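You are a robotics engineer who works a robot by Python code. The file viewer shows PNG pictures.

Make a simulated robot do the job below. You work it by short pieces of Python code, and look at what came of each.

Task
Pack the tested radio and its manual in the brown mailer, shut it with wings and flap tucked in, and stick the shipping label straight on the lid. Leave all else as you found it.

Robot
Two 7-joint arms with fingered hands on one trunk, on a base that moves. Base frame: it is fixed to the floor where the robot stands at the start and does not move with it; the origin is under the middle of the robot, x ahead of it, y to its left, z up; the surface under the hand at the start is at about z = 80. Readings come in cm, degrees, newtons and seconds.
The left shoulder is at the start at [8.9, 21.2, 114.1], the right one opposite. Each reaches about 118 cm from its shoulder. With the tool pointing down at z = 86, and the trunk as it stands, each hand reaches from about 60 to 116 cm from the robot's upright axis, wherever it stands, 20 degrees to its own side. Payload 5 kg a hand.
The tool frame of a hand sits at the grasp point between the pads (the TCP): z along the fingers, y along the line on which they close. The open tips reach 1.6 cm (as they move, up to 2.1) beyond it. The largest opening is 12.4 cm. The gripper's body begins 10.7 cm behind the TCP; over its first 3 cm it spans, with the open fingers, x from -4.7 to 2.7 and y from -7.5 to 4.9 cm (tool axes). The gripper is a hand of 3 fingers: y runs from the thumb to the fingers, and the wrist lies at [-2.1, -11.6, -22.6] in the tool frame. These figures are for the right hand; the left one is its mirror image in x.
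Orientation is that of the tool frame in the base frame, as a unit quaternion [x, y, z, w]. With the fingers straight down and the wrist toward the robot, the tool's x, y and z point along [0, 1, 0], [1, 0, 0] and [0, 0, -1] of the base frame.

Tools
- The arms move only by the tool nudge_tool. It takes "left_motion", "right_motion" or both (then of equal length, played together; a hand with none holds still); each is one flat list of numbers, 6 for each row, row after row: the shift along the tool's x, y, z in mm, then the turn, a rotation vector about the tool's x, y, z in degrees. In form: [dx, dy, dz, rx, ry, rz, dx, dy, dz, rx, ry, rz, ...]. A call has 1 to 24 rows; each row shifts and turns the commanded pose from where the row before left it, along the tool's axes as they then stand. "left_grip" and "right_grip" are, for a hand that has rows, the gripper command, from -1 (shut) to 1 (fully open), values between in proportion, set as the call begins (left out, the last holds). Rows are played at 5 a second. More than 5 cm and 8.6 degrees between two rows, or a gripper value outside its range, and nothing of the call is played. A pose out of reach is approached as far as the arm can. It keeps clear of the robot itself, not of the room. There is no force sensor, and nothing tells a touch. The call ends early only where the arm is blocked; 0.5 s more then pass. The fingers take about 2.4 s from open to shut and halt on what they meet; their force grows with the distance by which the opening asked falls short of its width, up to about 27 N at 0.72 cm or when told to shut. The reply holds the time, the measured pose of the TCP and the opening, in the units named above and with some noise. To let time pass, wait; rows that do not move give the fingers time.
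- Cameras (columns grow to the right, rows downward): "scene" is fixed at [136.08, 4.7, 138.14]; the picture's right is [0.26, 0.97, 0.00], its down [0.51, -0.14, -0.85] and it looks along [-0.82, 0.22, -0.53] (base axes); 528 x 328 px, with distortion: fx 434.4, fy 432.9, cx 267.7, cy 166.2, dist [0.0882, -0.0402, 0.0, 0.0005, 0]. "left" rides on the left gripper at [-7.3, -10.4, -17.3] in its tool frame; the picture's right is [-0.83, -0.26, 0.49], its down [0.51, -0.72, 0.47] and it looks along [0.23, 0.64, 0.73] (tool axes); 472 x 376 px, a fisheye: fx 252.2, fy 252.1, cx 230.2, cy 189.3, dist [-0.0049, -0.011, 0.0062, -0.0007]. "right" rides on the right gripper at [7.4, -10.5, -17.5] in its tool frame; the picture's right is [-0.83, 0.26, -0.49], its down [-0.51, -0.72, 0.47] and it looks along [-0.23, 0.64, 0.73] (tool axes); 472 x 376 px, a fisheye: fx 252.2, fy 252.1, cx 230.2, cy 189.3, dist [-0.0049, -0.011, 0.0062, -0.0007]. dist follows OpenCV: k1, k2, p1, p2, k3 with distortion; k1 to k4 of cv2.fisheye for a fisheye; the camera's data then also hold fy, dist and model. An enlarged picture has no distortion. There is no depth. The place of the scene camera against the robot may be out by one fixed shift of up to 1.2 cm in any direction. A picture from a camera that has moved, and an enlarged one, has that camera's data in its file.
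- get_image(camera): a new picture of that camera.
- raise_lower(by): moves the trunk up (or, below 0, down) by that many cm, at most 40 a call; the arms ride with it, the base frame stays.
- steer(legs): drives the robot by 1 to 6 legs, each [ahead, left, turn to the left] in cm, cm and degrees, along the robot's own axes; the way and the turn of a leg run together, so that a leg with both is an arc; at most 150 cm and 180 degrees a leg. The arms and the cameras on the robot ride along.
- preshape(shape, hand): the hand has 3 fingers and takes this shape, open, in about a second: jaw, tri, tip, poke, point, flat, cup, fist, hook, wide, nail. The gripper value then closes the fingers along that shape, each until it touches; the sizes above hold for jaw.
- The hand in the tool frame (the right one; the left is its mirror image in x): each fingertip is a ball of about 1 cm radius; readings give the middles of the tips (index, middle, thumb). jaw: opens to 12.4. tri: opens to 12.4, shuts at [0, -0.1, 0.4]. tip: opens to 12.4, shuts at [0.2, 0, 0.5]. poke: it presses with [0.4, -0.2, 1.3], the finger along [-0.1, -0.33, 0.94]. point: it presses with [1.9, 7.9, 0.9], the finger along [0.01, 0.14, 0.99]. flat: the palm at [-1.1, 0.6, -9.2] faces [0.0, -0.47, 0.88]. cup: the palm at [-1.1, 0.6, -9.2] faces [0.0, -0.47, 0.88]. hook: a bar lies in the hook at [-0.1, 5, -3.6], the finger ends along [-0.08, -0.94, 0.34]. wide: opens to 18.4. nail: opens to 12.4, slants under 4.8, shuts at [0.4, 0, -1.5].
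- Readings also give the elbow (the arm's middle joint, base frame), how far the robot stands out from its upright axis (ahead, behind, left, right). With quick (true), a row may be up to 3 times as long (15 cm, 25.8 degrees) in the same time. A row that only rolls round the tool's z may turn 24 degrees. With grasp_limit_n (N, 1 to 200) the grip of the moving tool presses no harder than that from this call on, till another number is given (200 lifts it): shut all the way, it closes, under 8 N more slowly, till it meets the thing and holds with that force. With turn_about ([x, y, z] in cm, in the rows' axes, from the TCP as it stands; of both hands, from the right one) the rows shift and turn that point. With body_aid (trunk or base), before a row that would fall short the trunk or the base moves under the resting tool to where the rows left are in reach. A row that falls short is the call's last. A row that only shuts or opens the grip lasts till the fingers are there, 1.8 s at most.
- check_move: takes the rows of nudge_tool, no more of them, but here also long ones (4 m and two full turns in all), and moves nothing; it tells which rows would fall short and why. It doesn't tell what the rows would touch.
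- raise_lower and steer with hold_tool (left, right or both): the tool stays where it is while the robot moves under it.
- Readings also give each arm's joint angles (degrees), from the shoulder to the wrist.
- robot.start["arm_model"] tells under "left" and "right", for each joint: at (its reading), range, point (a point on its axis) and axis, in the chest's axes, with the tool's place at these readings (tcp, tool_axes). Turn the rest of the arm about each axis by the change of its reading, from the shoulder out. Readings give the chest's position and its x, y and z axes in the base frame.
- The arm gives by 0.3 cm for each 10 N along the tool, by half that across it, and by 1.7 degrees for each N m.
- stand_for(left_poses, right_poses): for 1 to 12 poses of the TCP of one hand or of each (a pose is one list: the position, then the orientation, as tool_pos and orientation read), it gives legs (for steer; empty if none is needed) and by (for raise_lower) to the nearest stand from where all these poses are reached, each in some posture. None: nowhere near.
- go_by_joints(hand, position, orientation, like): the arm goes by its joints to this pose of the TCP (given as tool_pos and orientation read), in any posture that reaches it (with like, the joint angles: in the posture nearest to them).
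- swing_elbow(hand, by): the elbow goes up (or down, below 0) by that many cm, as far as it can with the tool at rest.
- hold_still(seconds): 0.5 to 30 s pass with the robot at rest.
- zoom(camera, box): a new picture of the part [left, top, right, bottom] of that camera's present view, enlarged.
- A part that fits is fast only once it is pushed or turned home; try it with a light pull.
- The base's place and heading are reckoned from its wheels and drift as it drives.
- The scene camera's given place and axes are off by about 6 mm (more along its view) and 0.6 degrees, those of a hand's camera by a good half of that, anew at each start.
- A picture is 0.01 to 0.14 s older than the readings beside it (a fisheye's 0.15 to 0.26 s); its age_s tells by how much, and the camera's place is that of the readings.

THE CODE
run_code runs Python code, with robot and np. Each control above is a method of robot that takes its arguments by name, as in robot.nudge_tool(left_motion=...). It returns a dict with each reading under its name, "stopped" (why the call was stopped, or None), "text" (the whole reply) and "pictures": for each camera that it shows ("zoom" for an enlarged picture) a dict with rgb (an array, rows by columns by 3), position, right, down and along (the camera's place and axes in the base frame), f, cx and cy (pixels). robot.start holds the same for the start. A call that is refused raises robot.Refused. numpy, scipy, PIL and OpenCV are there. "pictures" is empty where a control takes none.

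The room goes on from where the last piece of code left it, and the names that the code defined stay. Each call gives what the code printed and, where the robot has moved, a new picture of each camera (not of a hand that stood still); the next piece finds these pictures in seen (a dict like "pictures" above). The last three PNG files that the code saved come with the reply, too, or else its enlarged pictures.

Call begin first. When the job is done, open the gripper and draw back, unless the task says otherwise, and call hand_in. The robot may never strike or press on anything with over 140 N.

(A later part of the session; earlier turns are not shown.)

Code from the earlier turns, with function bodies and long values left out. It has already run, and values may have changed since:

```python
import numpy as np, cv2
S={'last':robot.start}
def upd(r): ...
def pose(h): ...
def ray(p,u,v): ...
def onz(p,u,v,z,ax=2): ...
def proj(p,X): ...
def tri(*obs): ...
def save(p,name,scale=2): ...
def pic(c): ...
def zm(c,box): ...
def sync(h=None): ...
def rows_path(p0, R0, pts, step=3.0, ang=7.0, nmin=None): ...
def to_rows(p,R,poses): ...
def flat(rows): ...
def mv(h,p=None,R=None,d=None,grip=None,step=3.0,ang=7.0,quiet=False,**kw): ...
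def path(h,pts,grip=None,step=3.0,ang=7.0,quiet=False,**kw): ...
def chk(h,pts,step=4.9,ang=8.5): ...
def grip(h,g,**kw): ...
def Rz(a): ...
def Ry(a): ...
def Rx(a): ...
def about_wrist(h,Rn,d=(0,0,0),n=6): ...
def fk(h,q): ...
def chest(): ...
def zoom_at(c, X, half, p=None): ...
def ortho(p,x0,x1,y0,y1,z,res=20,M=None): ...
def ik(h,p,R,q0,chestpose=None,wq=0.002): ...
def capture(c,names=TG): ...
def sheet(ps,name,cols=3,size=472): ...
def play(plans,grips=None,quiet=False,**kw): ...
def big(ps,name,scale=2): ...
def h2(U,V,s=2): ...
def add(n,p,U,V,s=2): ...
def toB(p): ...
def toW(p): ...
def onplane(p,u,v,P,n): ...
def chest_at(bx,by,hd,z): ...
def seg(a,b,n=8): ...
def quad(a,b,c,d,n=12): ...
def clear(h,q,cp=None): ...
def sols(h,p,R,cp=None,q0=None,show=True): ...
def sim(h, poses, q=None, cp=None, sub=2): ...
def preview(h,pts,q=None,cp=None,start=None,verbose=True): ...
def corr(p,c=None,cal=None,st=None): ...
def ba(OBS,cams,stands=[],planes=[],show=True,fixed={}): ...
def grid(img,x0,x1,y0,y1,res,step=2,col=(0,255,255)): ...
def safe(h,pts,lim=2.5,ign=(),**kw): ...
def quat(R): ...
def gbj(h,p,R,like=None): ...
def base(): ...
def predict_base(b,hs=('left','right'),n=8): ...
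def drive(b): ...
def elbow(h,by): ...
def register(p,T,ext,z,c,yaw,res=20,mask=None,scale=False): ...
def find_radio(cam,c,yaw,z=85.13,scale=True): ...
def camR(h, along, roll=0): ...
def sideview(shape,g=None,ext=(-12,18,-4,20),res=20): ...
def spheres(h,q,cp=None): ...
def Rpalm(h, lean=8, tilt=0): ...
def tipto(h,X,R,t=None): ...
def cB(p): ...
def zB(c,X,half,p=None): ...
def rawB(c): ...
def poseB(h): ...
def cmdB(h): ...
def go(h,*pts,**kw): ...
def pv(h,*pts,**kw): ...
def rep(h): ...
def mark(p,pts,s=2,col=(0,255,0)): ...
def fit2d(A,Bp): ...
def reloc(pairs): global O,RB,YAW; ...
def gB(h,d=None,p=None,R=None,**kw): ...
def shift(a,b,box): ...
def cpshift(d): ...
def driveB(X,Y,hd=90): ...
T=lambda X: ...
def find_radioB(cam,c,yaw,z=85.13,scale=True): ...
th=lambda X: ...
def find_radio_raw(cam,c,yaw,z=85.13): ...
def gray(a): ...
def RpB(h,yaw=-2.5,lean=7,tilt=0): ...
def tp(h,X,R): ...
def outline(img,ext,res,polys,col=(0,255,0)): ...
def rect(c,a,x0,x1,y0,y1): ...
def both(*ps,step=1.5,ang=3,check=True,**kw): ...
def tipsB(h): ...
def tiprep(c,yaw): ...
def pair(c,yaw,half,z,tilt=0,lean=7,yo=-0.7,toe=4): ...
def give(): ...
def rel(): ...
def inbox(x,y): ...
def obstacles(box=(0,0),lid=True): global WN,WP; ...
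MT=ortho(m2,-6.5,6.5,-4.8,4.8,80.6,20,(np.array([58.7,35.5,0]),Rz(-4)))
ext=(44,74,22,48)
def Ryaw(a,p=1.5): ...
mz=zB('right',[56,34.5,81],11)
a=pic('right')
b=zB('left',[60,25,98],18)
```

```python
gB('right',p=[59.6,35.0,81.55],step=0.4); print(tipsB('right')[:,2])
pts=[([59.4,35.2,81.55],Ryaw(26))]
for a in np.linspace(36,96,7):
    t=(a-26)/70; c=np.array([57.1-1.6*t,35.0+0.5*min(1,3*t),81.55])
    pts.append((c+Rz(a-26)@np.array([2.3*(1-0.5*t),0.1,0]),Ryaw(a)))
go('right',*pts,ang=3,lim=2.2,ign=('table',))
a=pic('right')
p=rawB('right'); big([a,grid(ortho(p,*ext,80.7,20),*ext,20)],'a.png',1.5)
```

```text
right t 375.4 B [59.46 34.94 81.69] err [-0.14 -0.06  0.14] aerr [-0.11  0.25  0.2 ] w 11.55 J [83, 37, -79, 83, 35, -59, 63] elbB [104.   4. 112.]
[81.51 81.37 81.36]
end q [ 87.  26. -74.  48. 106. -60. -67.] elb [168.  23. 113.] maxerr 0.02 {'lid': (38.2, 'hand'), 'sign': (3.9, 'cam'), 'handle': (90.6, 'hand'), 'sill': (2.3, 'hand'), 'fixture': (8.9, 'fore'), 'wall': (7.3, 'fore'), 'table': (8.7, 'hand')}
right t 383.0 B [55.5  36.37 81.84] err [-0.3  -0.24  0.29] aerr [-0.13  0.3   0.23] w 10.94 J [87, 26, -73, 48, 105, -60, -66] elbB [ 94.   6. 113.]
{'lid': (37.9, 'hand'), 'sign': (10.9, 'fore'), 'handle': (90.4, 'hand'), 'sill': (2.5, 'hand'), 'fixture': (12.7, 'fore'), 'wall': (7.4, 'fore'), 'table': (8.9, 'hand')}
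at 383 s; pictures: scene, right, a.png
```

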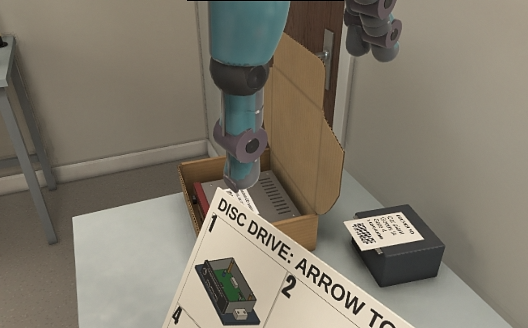

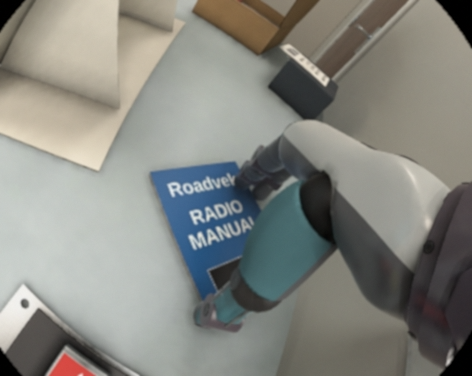

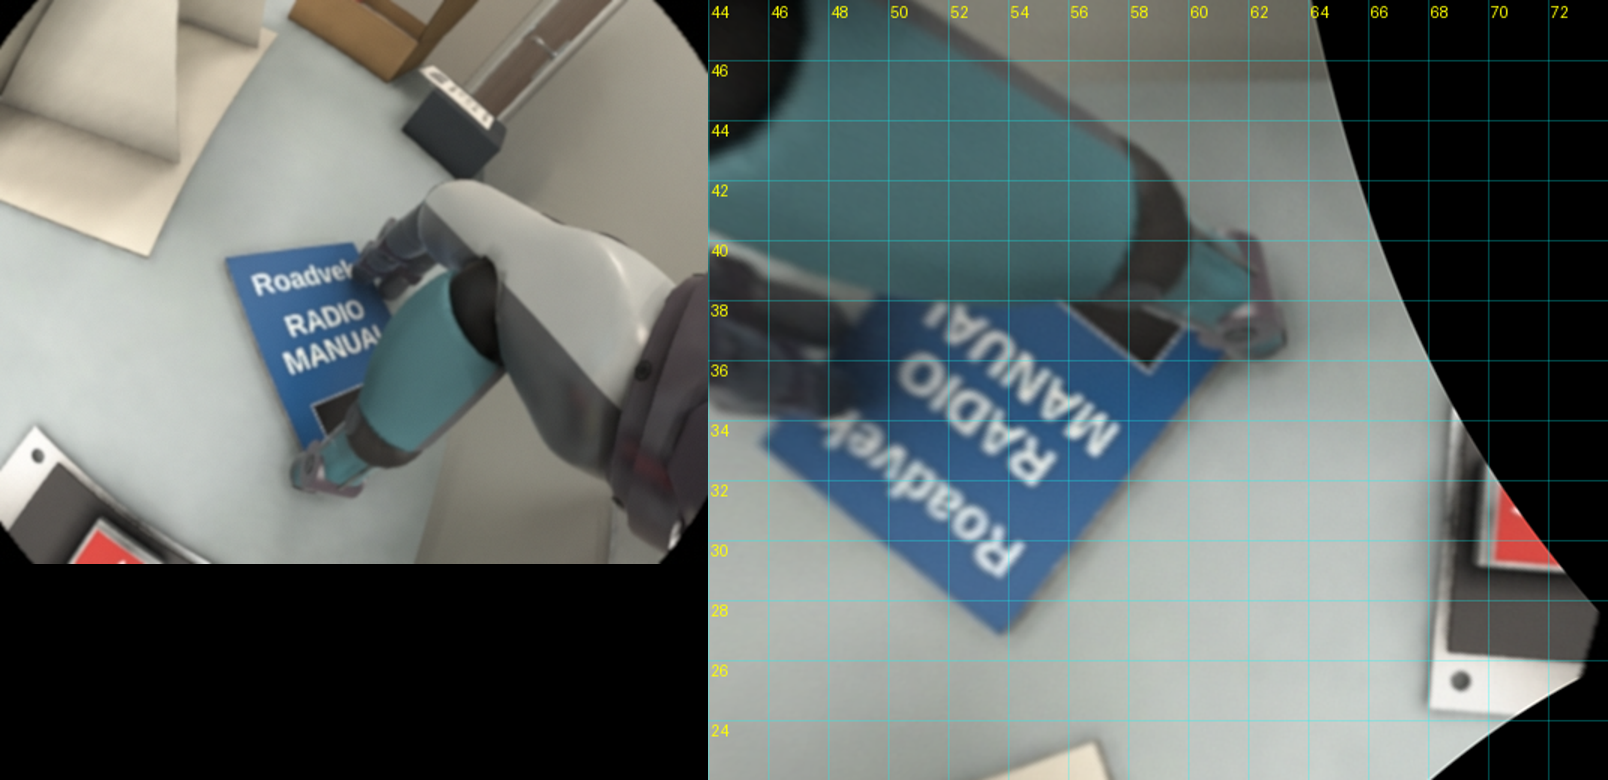

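```python
go('right',([55.6,36,84],Ryaw(92)),([57,36,86],Ryaw(65)),ang=5,lim=2.2,ign=('table',))
mz=zB('right',[54,35,81],11)
c,a_,cc,sc=register(mz,MT[:,:130],(-6.5,0,-4.8,4.8),80.75,[54.4,35.8,0],51); print(c,a_,cc)
big([outline(grid(ortho(mz,*ext,80.75,30),*ext,30),ext,30,[rect(c,a_,-7.4,7.4,-5.25,5.25)])],'a.png',1)
```

```text
end q [ 90.  37. -82.  72.  84. -43. -13.] elb [177.  24. 116.] maxerr 0.0 {'lid': (37.8, 'hand'), 'sign': (5.6, 'cam'), 'handle': (90.3, 'hand'), 'sill': (3.4, 'hand'), 'fixture': (13.8, 'fore'), 'wall': (8.8, 'fore'), 'table': (11.1, 'hand')}
right t 387.1 B [56.85 35.82 86.2 ] err [-0.15 -0.18  0.2 ] aerr [-0.31 -0.02  0.09] w 11.66 J [90, 37, -82, 71, 84, -43, -13] elbB [103.   6. 116.]
{'lid': (39.1, 'hand'), 'sign': (5.5, 'cam'), 'handle': (91.4, 'hand'), 'sill': (6.3, 'hand'), 'fixture': (15.1, 'fore'), 'wall': (12.2, 'hand'), 'table': (13.4, 'hand')}
[54.35 35.51  0.  ] 52.500587 0.9753218684027384
at 387 s; pictures: scene, right, a.png
```

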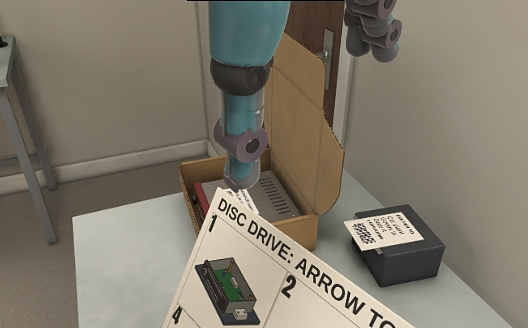

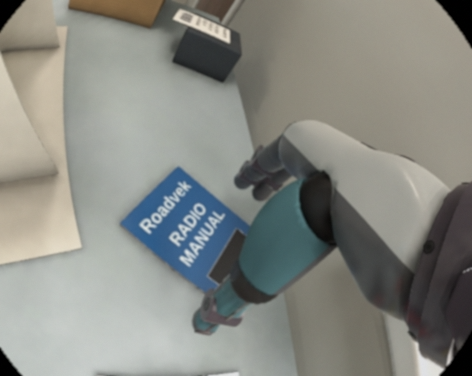

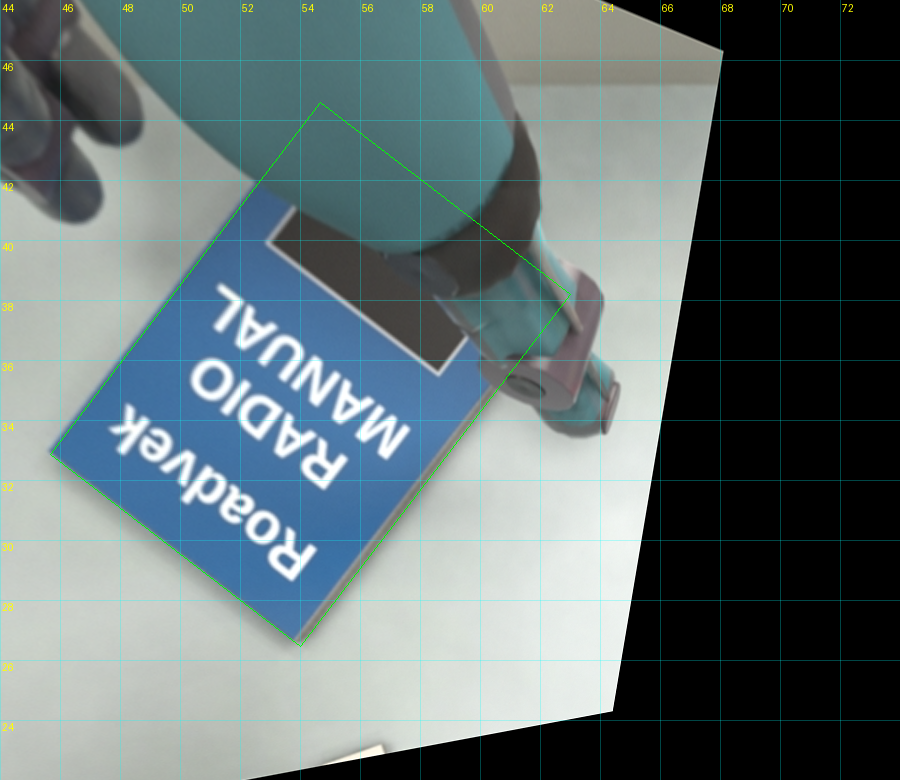

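```python
RM=Ryaw(52.5,2)
go('right',([54.35,35.55,84],RM),ang=4,ign=('table',))
gB('right',p=[54.35,35.55,81.35],step=0.5); print((tipsB('right')-[54.3,35.5,0])@Rz(52.5))
grip('right',0.4,grasp_limit_n=7); upd(robot.hold_still(seconds=1)); print((tipsB('right')-[54.3,35.5,0])@Rz(52.5)); rep('right')
z0=zB('right',[54.3,35.5,81],10)
gB('right',d=[0,0,2.4],step=0.5); print((tipsB('right')-[54.3,35.5,0])@Rz(52.5))
z1=zB('right',[54.3,35.5,83],10)
big([z0,z1],'a.png',1.8)
```

```text
end q [ 90.  35. -86.  74.  67. -40.  13.] elb [175.  24. 116.] maxerr 0.0 {'lid': (36.8, 'hand'), 'sign': (3.3, 'cam'), 'handle': (89.3, 'hand'), 'sill': (6.9, 'hand'), 'fixture': (12.8, 'fore'), 'wall': (12.4, 'hand'), 'table': (11.1, 'hand')}
right t 390.7 B [54.17 35.45 84.09] err [-0.18 -0.1   0.09] aerr [-0.59 -0.09  0.03] w 11.66 J [91, 35, -86, 74, 68, -40, 13] elbB [101.   6. 116.]
{'lid': (36.7, 'hand'), 'sign': (3.2, 'cam'), 'handle': (89.1, 'hand'), 'sill': (7.6, 'hand'), 'fixture': (13.1, 'fore'), 'wall': (12.6, 'hand'), 'table': (11.3, 'hand')}
right t 392.3 B [54.34 35.42 81.55] err [-0.01 -0.13  0.2 ] aerr [-0.48 -0.05  0.19] w 11.66 J [89, 34, -86, 72, 68, -38, 12] elbB [101.   6. 115.]
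[[-0.84  6.98 81.4 ]
 [ 1.55  7.22 81.19]
 [ 0.02 -7.23 81.16]]
right width 9.56 [[0.87, 5.5, 0.5], [-1.57, 6.12, 0.53], [0.05, -5.58, 0.35]]
[[-1.03  5.12 81.37]
 [ 1.58  5.84 81.42]
 [-0.04 -5.58 81.17]]
right t 394.8 B [54.36 35.43 81.72] err [ 0.01 -0.12  0.37] aerr [-0.39  0.35  0.19] w 8.85 J [89, 34, -86, 72, 67, -38, 12] elbB [101.   6. 115.]
right t 396.5 B [54.34 35.5  83.98] err [-0.01 -0.05  0.23] aerr [-0.42  0.1   0.03] w 8.88 J [90, 35, -85, 74, 68, -40, 13] elbB [101.   6. 116.]
[[-0.83  5.31 83.71]
 [ 1.65  5.24 83.68]
 [ 0.08 -5.44 83.48]]
at 397 s; pictures: scene, right, a.png
```

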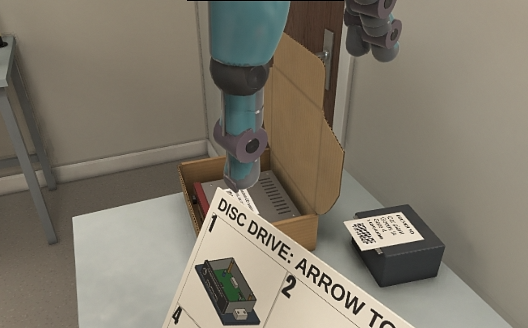

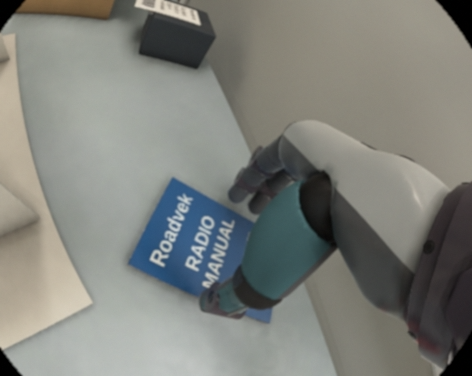

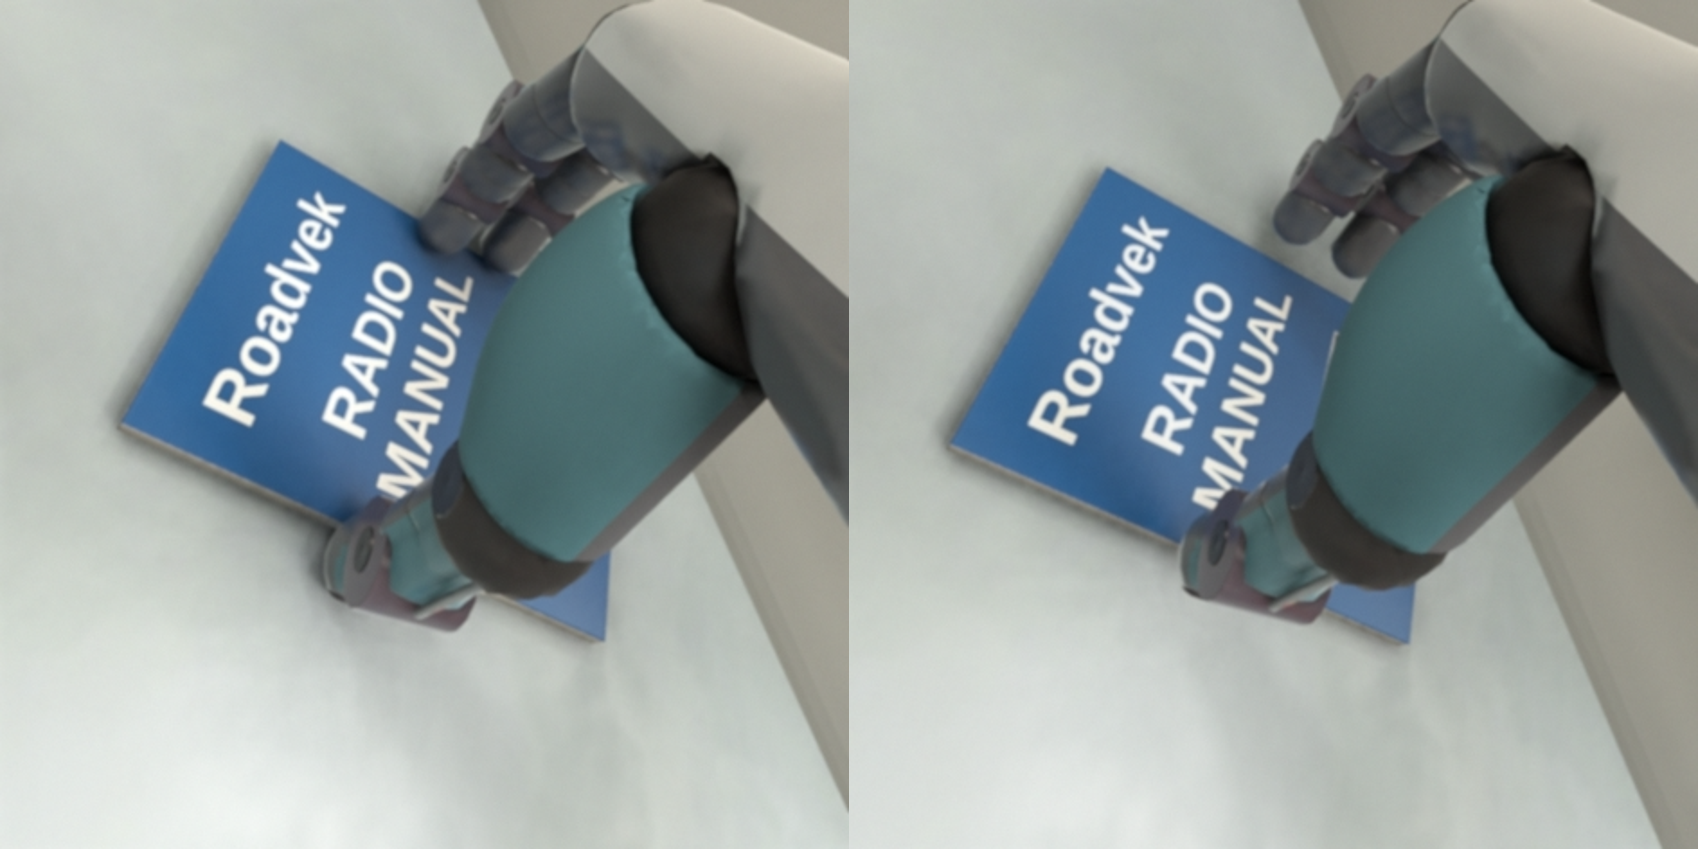

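```python
grip('right',1); upd(robot.hold_still(seconds=0.8))
mz=zB('right',[54,35,81],11)
c,a_,cc,sc=register(mz,MT[:,:110],(-6.5,-1,-4.8,4.8),80.72,[54.3,35.5,0],52.5); print(c,a_,cc)
MAN=(c,float(a_)); RM=Ryaw(MAN[1],1.3)
def mt(): print((tipsB('right')-MAN[0])@Rz(MAN[1]),S['last']['right_gripper_width'],poseB('right')[0][2])
gB('right',p=[c[0],c[1],84],R=RM,quiet=True)
grip('right',0.82)
gB('right',p=[c[0],c[1],81.3],step=0.5,quiet=True); mt()
grip('right',0.6,grasp_limit_n=2); mt(); upd(robot.hold_still(seconds=0.6)); mt()
z0=zB('right',[54.3,35.5,81],10)
gB('right',d=[0,0,2.4],step=0.6,quiet=True); mt()
z1=zB('right',[54.3,35.5,83],10)
big([z0,z1],'a.png',1.8)
```

```text
right width 11.71 [[0.91, 6.89, 0.51], [-1.59, 7.23, 0.52], [0.09, -7.17, 0.18]]
[54.35 35.53  0.  ] 53.58293 0.973448686825554
right width 11.65 [[0.87, 6.73, 0.54], [-1.57, 6.73, 0.54], [-0.01, -6.82, 0.47]]
[[-0.99  6.57 81.27]
 [ 1.32  6.78 81.2 ]
 [-0.25 -6.64 81.05]] 11.4 81.58
right width 9.84 [[0.82, 5.99, 0.53], [-1.58, 5.89, 0.51], [-0.01, -6.17, 0.3]]
[[-0.89  6.01 81.2 ]
 [ 1.51  5.91 81.2 ]
 [-0.03 -6.15 81.15]] 9.84 81.59
[[-0.89  6.   81.22]
 [ 1.51  5.9  81.23]
 [-0.14 -6.05 81.03]] 10.07 81.62
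[[-1.08  6.04 83.67]
 [ 1.32  5.95 83.68]
 [-0.33 -5.86 83.55]] 9.79 84.05
at 412 s; pictures: scene, right, a.png
```

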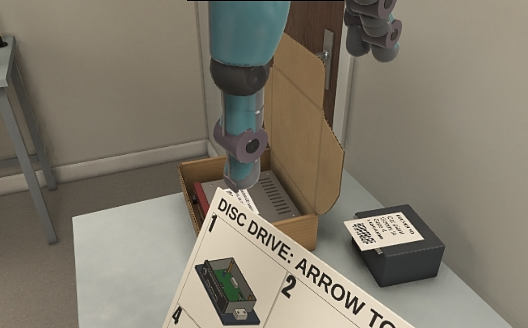

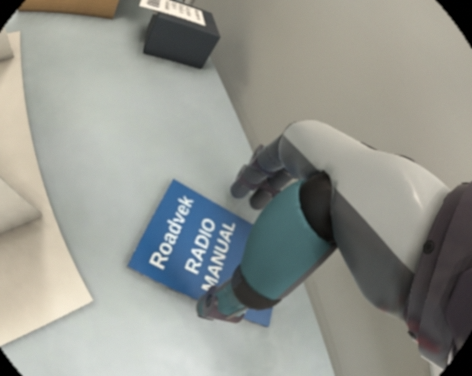

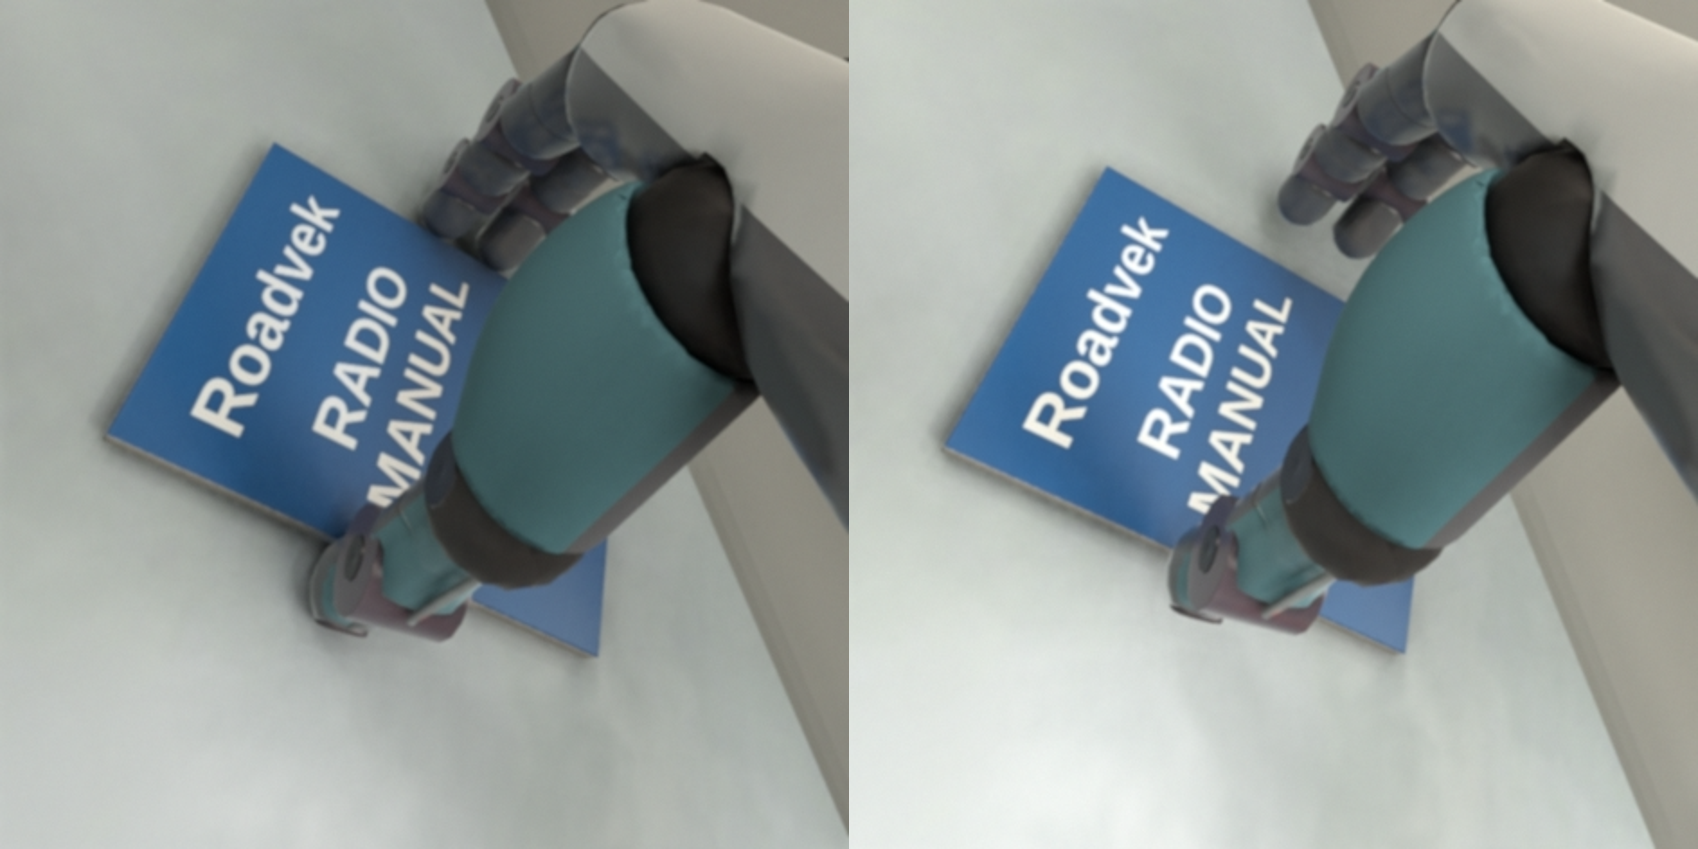

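```python
a=zm('scene',[200,120,290,200]); b=zm('scene',[325,0,415,70])
c_=zm('right',[215,150,295,230]); d_=zm('right',[180,260,260,340])
big([a,b],'a.png',1.5); big([c_,d_],'b.png',1.5)
```

```text
at 414 s; pictures: a.png, b.png
```

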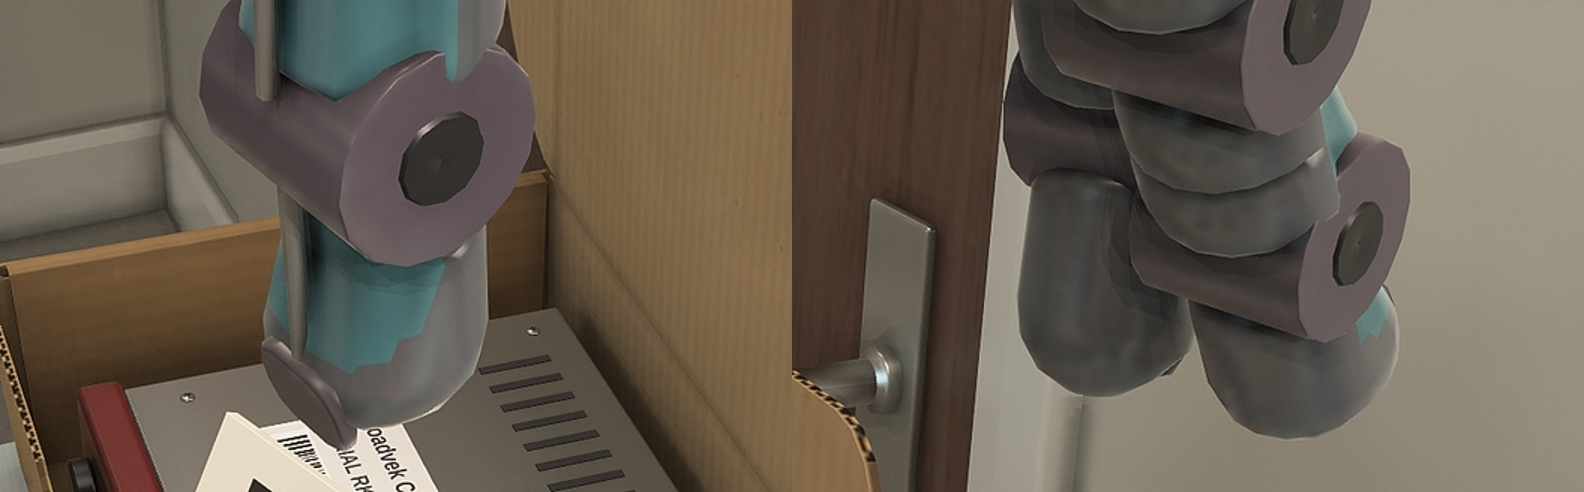

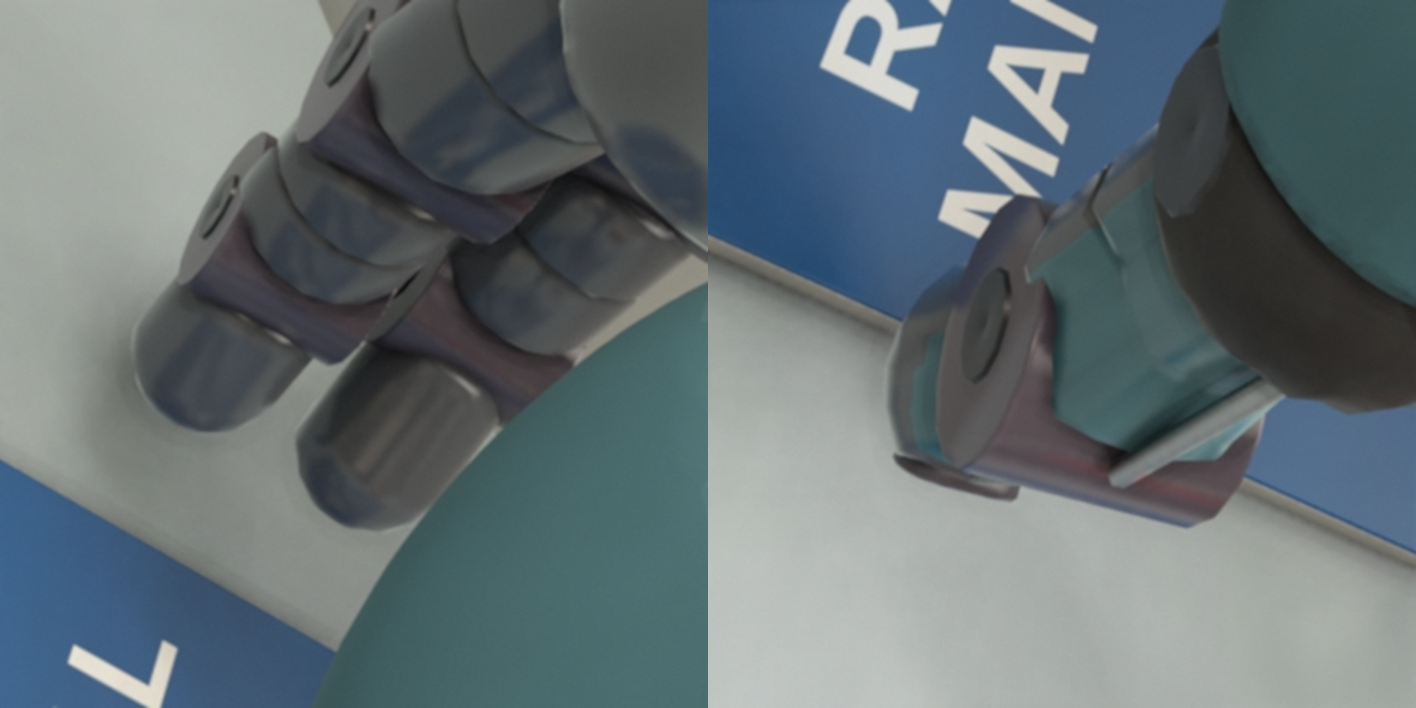

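```python
grip('right',0.85)
gB('right',p=[c[0],c[1],81.2],step=0.5,quiet=True); mt()
for g in (0.55,0.42,0.3,0.15):
    grip('right',g,grasp_limit_n=5); mt()
z0=zB('right',[54.3,35.5,81],10)
gB('right',d=[0,0,2.0],step=0.6,quiet=True); mt()
z1=zB('right',[54.3,35.5,83],10)
big([z0,z1],'a.png',1.8)
```

```text
right width 11.4 [[0.86, 6.71, 0.5], [-1.6, 6.58, 0.57], [-0.01, -6.76, 0.22]]
[[-1.2   6.7  81.  ]
 [ 1.28  6.62 81.  ]
 [-0.3  -6.77 80.96]] 11.4 81.34
right width 9.93 [[0.85, 5.82, 0.52], [-1.62, 5.94, 0.45], [0.04, -6.18, 0.42]]
[[-1.14  5.76 81.11]
 [ 1.33  5.89 81.17]
 [-0.27 -6.24 80.97]] 9.93 81.51
right width 9.76 [[0.74, 5.75, 0.52], [-1.52, 5.84, 0.49], [0.04, -6.18, 0.42]]
[[-1.02  5.7  81.16]
 [ 1.24  5.8  81.18]
 [-0.3  -6.23 80.96]] 9.76 81.53
right width 9.71 [[0.74, 5.75, 0.52], [-1.52, 5.84, 0.49], [0.0, -5.97, 0.37]]
[[-1.02  5.69 81.17]
 [ 1.24  5.79 81.19]
 [-0.25 -6.03 81.02]] 9.71 81.54
right width 9.71 [[0.74, 5.75, 0.52], [-1.52, 5.84, 0.49], [0.0, -5.97, 0.37]]
[[-1.02  5.69 81.17]
 [ 1.24  5.79 81.19]
 [-0.25 -6.03 81.02]] 9.71 81.54
[[-0.86  4.61 83.11]
 [ 1.38  4.86 82.98]
 [-0.04 -4.69 82.85]] 7.68 83.42
at 422 s; pictures: scene, right, a.png
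```

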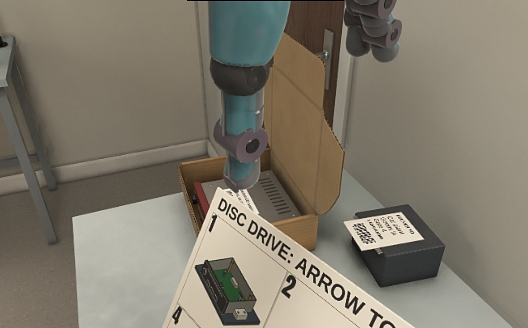

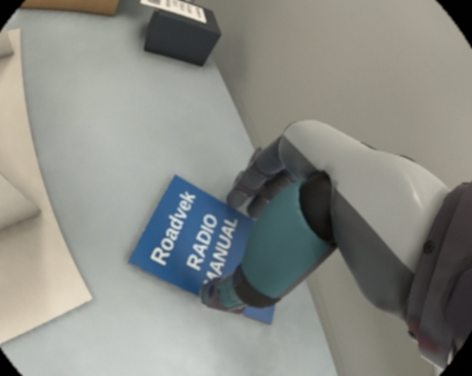

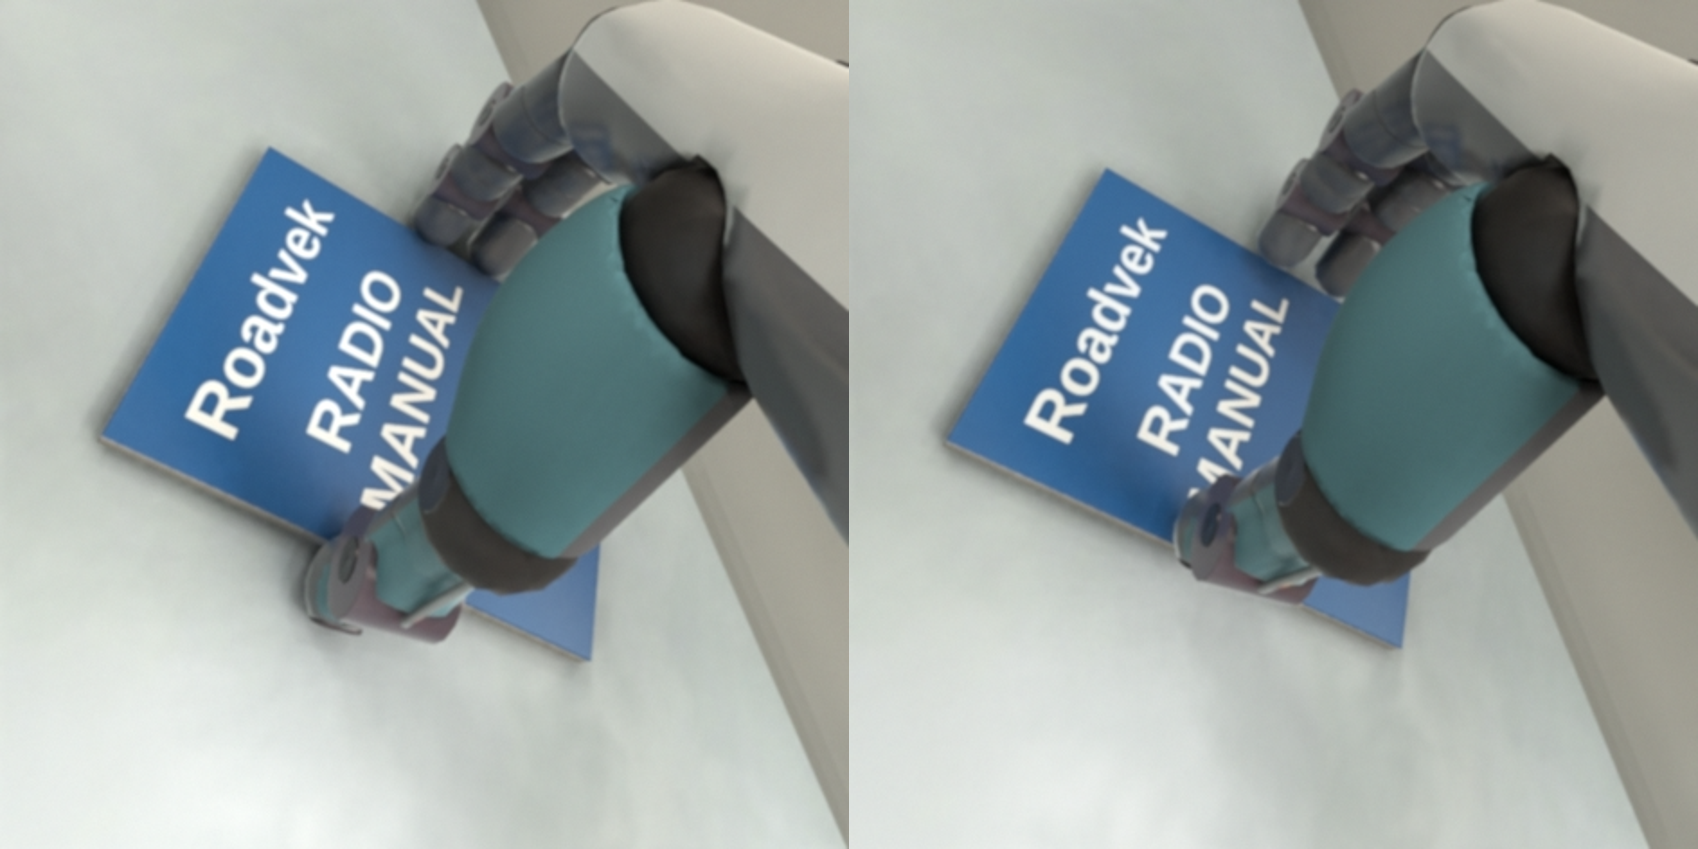

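```python
gB('right',d=[0,0,1.5],quiet=True)
r=upd(robot.preshape(shape='tip',hand='right')); upd(robot.hold_still(seconds=1)); print(S['last']['right_fingertips'])
mz=zB('right',[54,35,81],11)
c,a_,cc,sc=register(mz,MT[:,:110],(-6.5,-1,-4.8,4.8),80.6,MAN[0],MAN[1]); print(c,a_,cc)
MAN=(c,float(a_)); RM=Ryaw(MAN[1],1.0)
grip('right',0.85)
gB('right',p=[c[0],c[1],83],R=RM,quiet=True)
gB('right',p=[c[0],c[1],81.1],step=0.5,quiet=True); mt()
for g in (0.6,0.45):
    grip('right',g,grasp_limit_n=4); mt()
z0=zB('right',[54.3,35.5,81],10)
gB('right',d=[0,0,2.0],step=0.5,quiet=True); mt()
z1=zB('right',[54.3,35.5,83],10)
big([z0,z1],'a.png',1.8)
```

```text
[[-0.03, 7.06, 0.27], [-1.3, -0.4, -5.57], [-0.06, -7.21, 0.19]]
[54.4  35.59  0.  ] 53.720707 0.988099489740541
right width 11.3 [[-0.06, 6.5, 0.49], [-1.34, -0.4, -5.7], [0.17, -6.69, 0.39]]
[[-0.13  6.77 80.97]
 [ 1.14 -0.41 87.07]
 [-0.34 -6.77 80.96]] 11.34 81.38
right width 10.5 [[-0.03, 5.6, 0.48], [-1.31, -0.38, -5.96], [-0.09, -6.48, 0.46]]
[[-0.18  5.58 81.05]
 [ 1.09 -0.5  87.4 ]
 [-0.14 -6.5  80.9 ]] 10.5 81.45
right width 10.07 [[-0.03, 5.49, 0.57], [-1.38, -0.46, -6.55], [0.03, -6.56, 0.39]]
[[-0.18  5.47 80.95]
 [ 1.16 -0.58 87.98]
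 [-0.26 -6.58 80.96]] 10.07 81.44
[[-0.21  5.54 82.86]
 [ 1.11 -0.38 88.97]
 [-0.27 -5.86 82.77]] 9.47 83.29
at 434 s; pictures: scene, right, a.png
```

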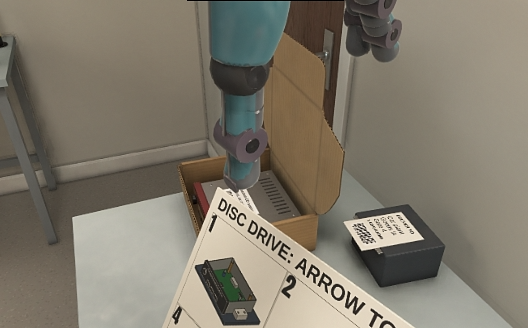

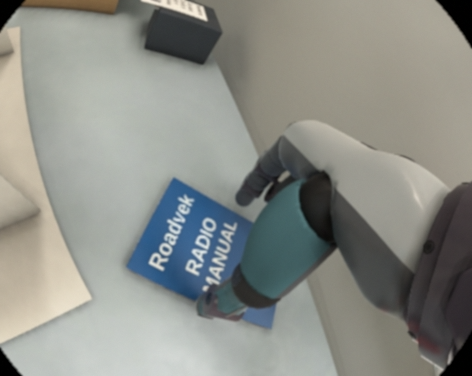

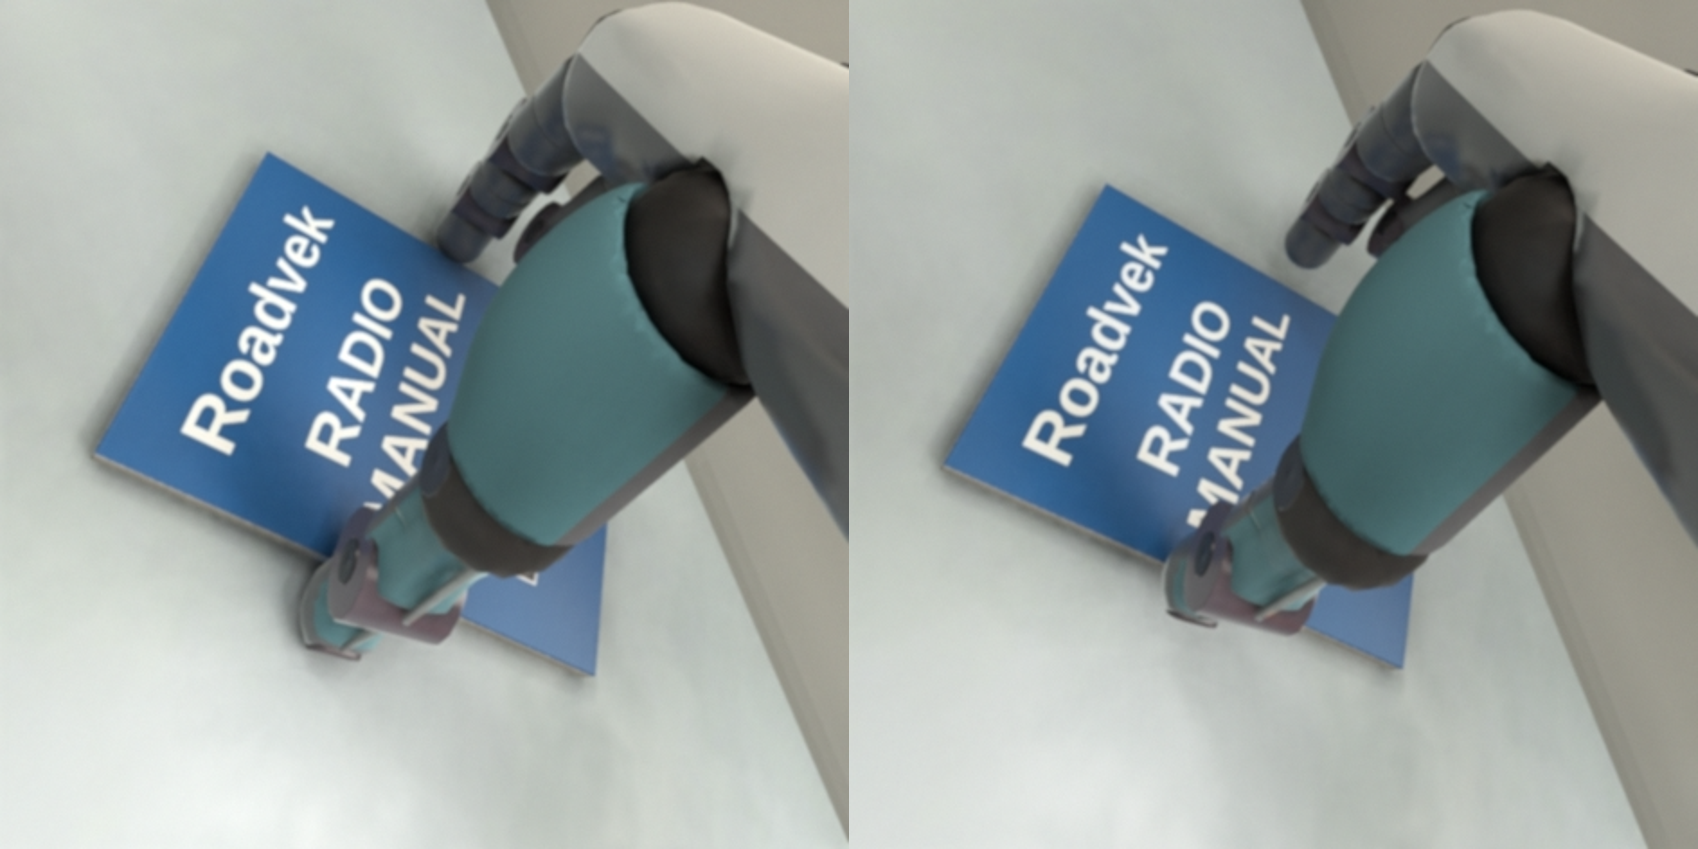

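```python
def refind():
    global MAN
    mz=zB('right',[MAN[0][0],MAN[0][1],81],11)
    c,a_,cc,sc=register(mz,MT[:,:110],(-6.5,-1,-4.8,4.8),80.6,MAN[0],MAN[1]); print('manual',c,a_,round(cc,3)); MAN=(c,float(a_)); return c
grip('right',0.88); c=refind(); RM=Ryaw(MAN[1],0.7)
gB('right',p=[c[0],c[1],82.5],R=RM,quiet=True)
gB('right',p=[c[0],c[1],81.35],step=0.4,quiet=True); mt()
for g in (0.62,0.5):
    grip('right',g,grasp_limit_n=3); mt()
z0=zB('right',[54.3,35.5,81],10)
for i in range(3): gB('right',d=[0,0,0.3],step=0.1,quiet=True); mt()
z1=zB('right',[54.3,35.5,81],10)
big([z0,z1],'a.png',1.8)
```

```text
right width 11.43 [[0.06, 6.84, 0.39], [-1.34, -0.34, -5.69], [0.07, -6.95, 0.3]]
manual [54.93 35.35  0.  ] 53.91115 0.981
[[-0.36  6.88 81.35]
 [ 1.   -0.42 87.29]
 [-0.44 -6.91 81.18]] 11.43 81.61
right width 10.36 [[0.03, 6.07, 0.54], [-1.32, -0.42, -6.32], [0.15, -6.02, 0.4]]
[[-0.34  6.13 81.21]
 [ 0.97 -0.49 87.95]
 [-0.53 -5.96 81.13]] 10.36 81.64
right width 10.35 [[0.03, 6.07, 0.54], [-1.24, -0.47, -6.46], [0.15, -6.02, 0.4]]
[[-0.34  6.13 81.21]
 [ 0.9  -0.55 88.09]
 [-0.52 -5.96 81.13]] 10.35 81.64
[[-0.13  5.8  81.33]
 [ 1.12 -0.54 88.33]
 [-0.32 -5.86 81.43]] 10.24 81.88
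[[-0.27  5.64 81.65]
 [ 0.95 -0.45 88.6 ]
 [-0.47 -5.5  81.65]] 9.8 82.15
[[-0.23  5.52 82.01]
 [ 1.11 -0.45 88.11]
 [-0.29 -5.66 81.87]] 9.59 82.42
at 444 s; pictures: scene, right, a.png
```

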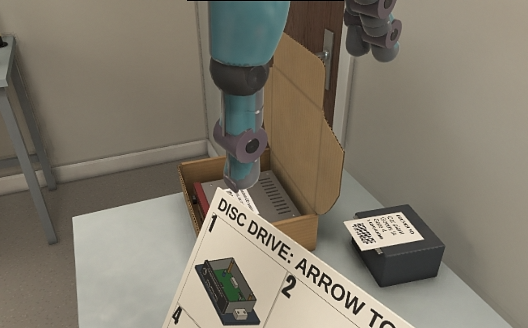

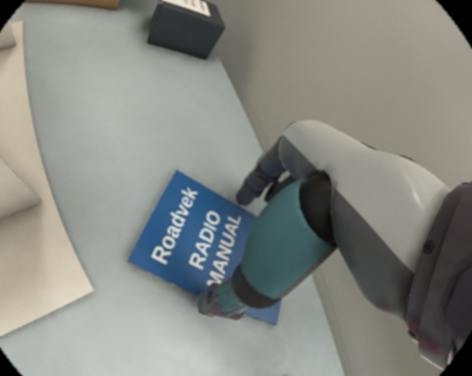

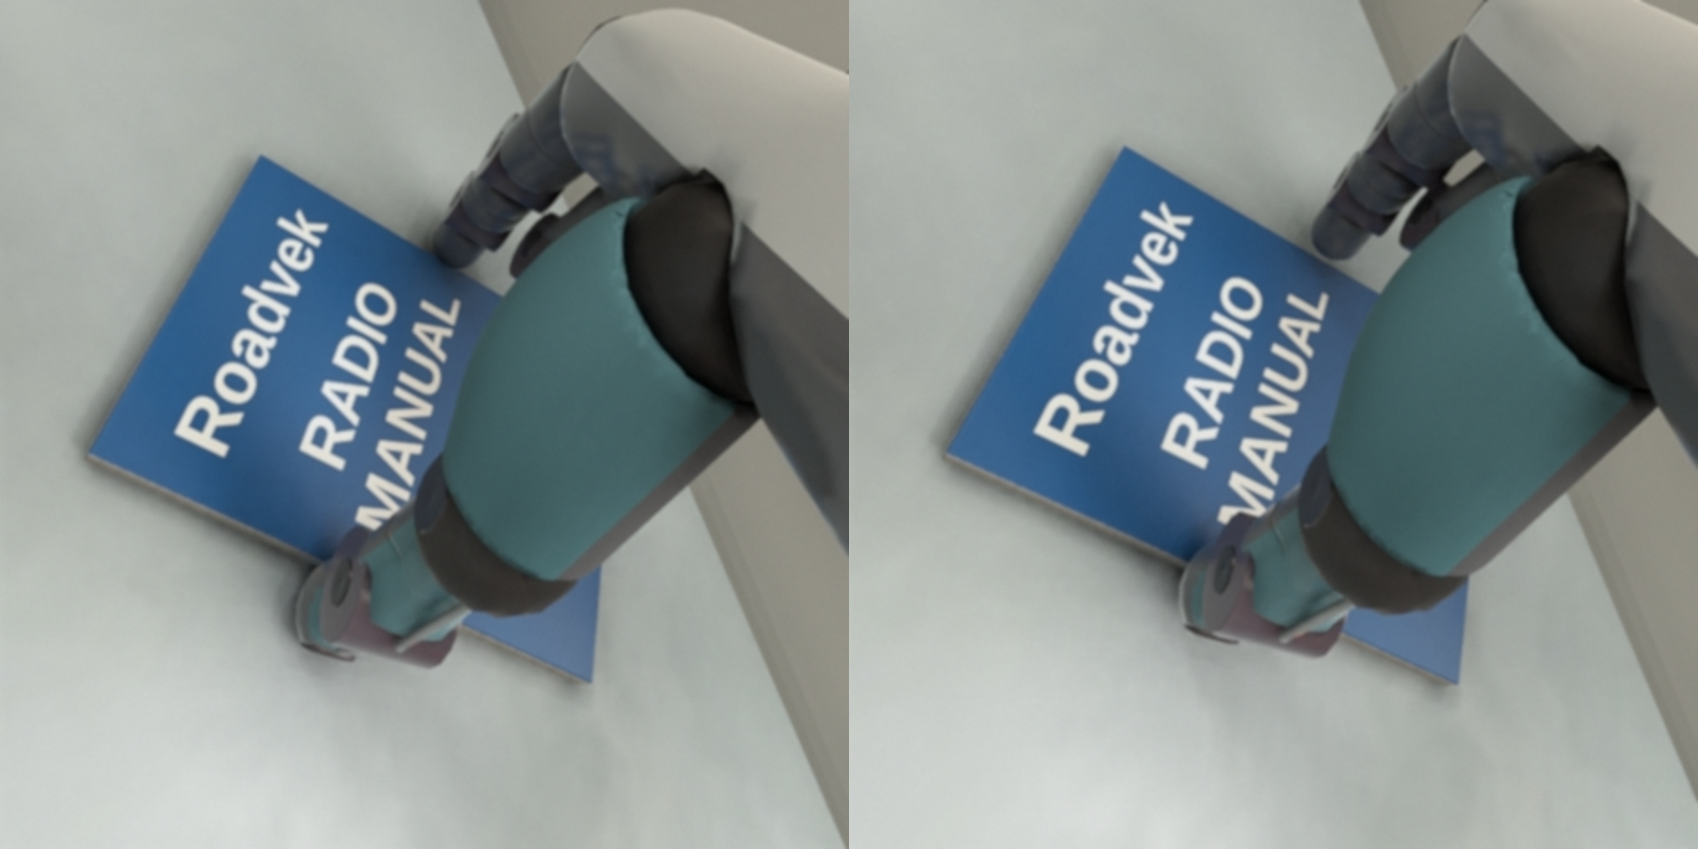

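```python
gB('right',d=[0,0,2.5],quiet=True); upd(robot.preshape(shape='jaw',hand='right'))
w1=zB('left',[63,46,96],8)
go('right',([62,35,88],Ryaw(60)),([66,31,100],Ryaw(55)),([68,29,112],Ryaw(10,10)))
w2=zB('right',[63,46,96],8); w3=zB('right',[55,46,80],16)
big([w1,w2],'a.png',2); big([w3],'b.png',2)
```

```text
end q [104.  54. -79. 113.  44. -80.  71.] elb [189.  23. 127.] maxerr 0.01 {'lid': (39.4, 'hand'), 'sign': (3.4, 'cam'), 'handle': (91.9, 'hand'), 'sill': (6.0, 'hand'), 'fixture': (14.7, 'fore'), 'wall': (12.9, 'hand'), 'table': (13.0, 'hand')}
right t 451.8 B [ 68.04  28.99 112.22] err [ 0.04 -0.01  0.22] aerr [-0.47  0.23 -0.02] w 11.82 J [105, 54, -79, 113, 45, -80, 71] elbB [116.   3. 128.]
{'lid': (51.2, 'cam'), 'sign': (18.1, 'hand'), 'handle': (106.4, 'cam'), 'sill': (26.8, 'hand'), 'fixture': (29.9, 'elb'), 'wall': (20.4, 'hand'), 'table': (38.2, 'elb')}
at 452 s; pictures: scene, right, a.png, b.png
```

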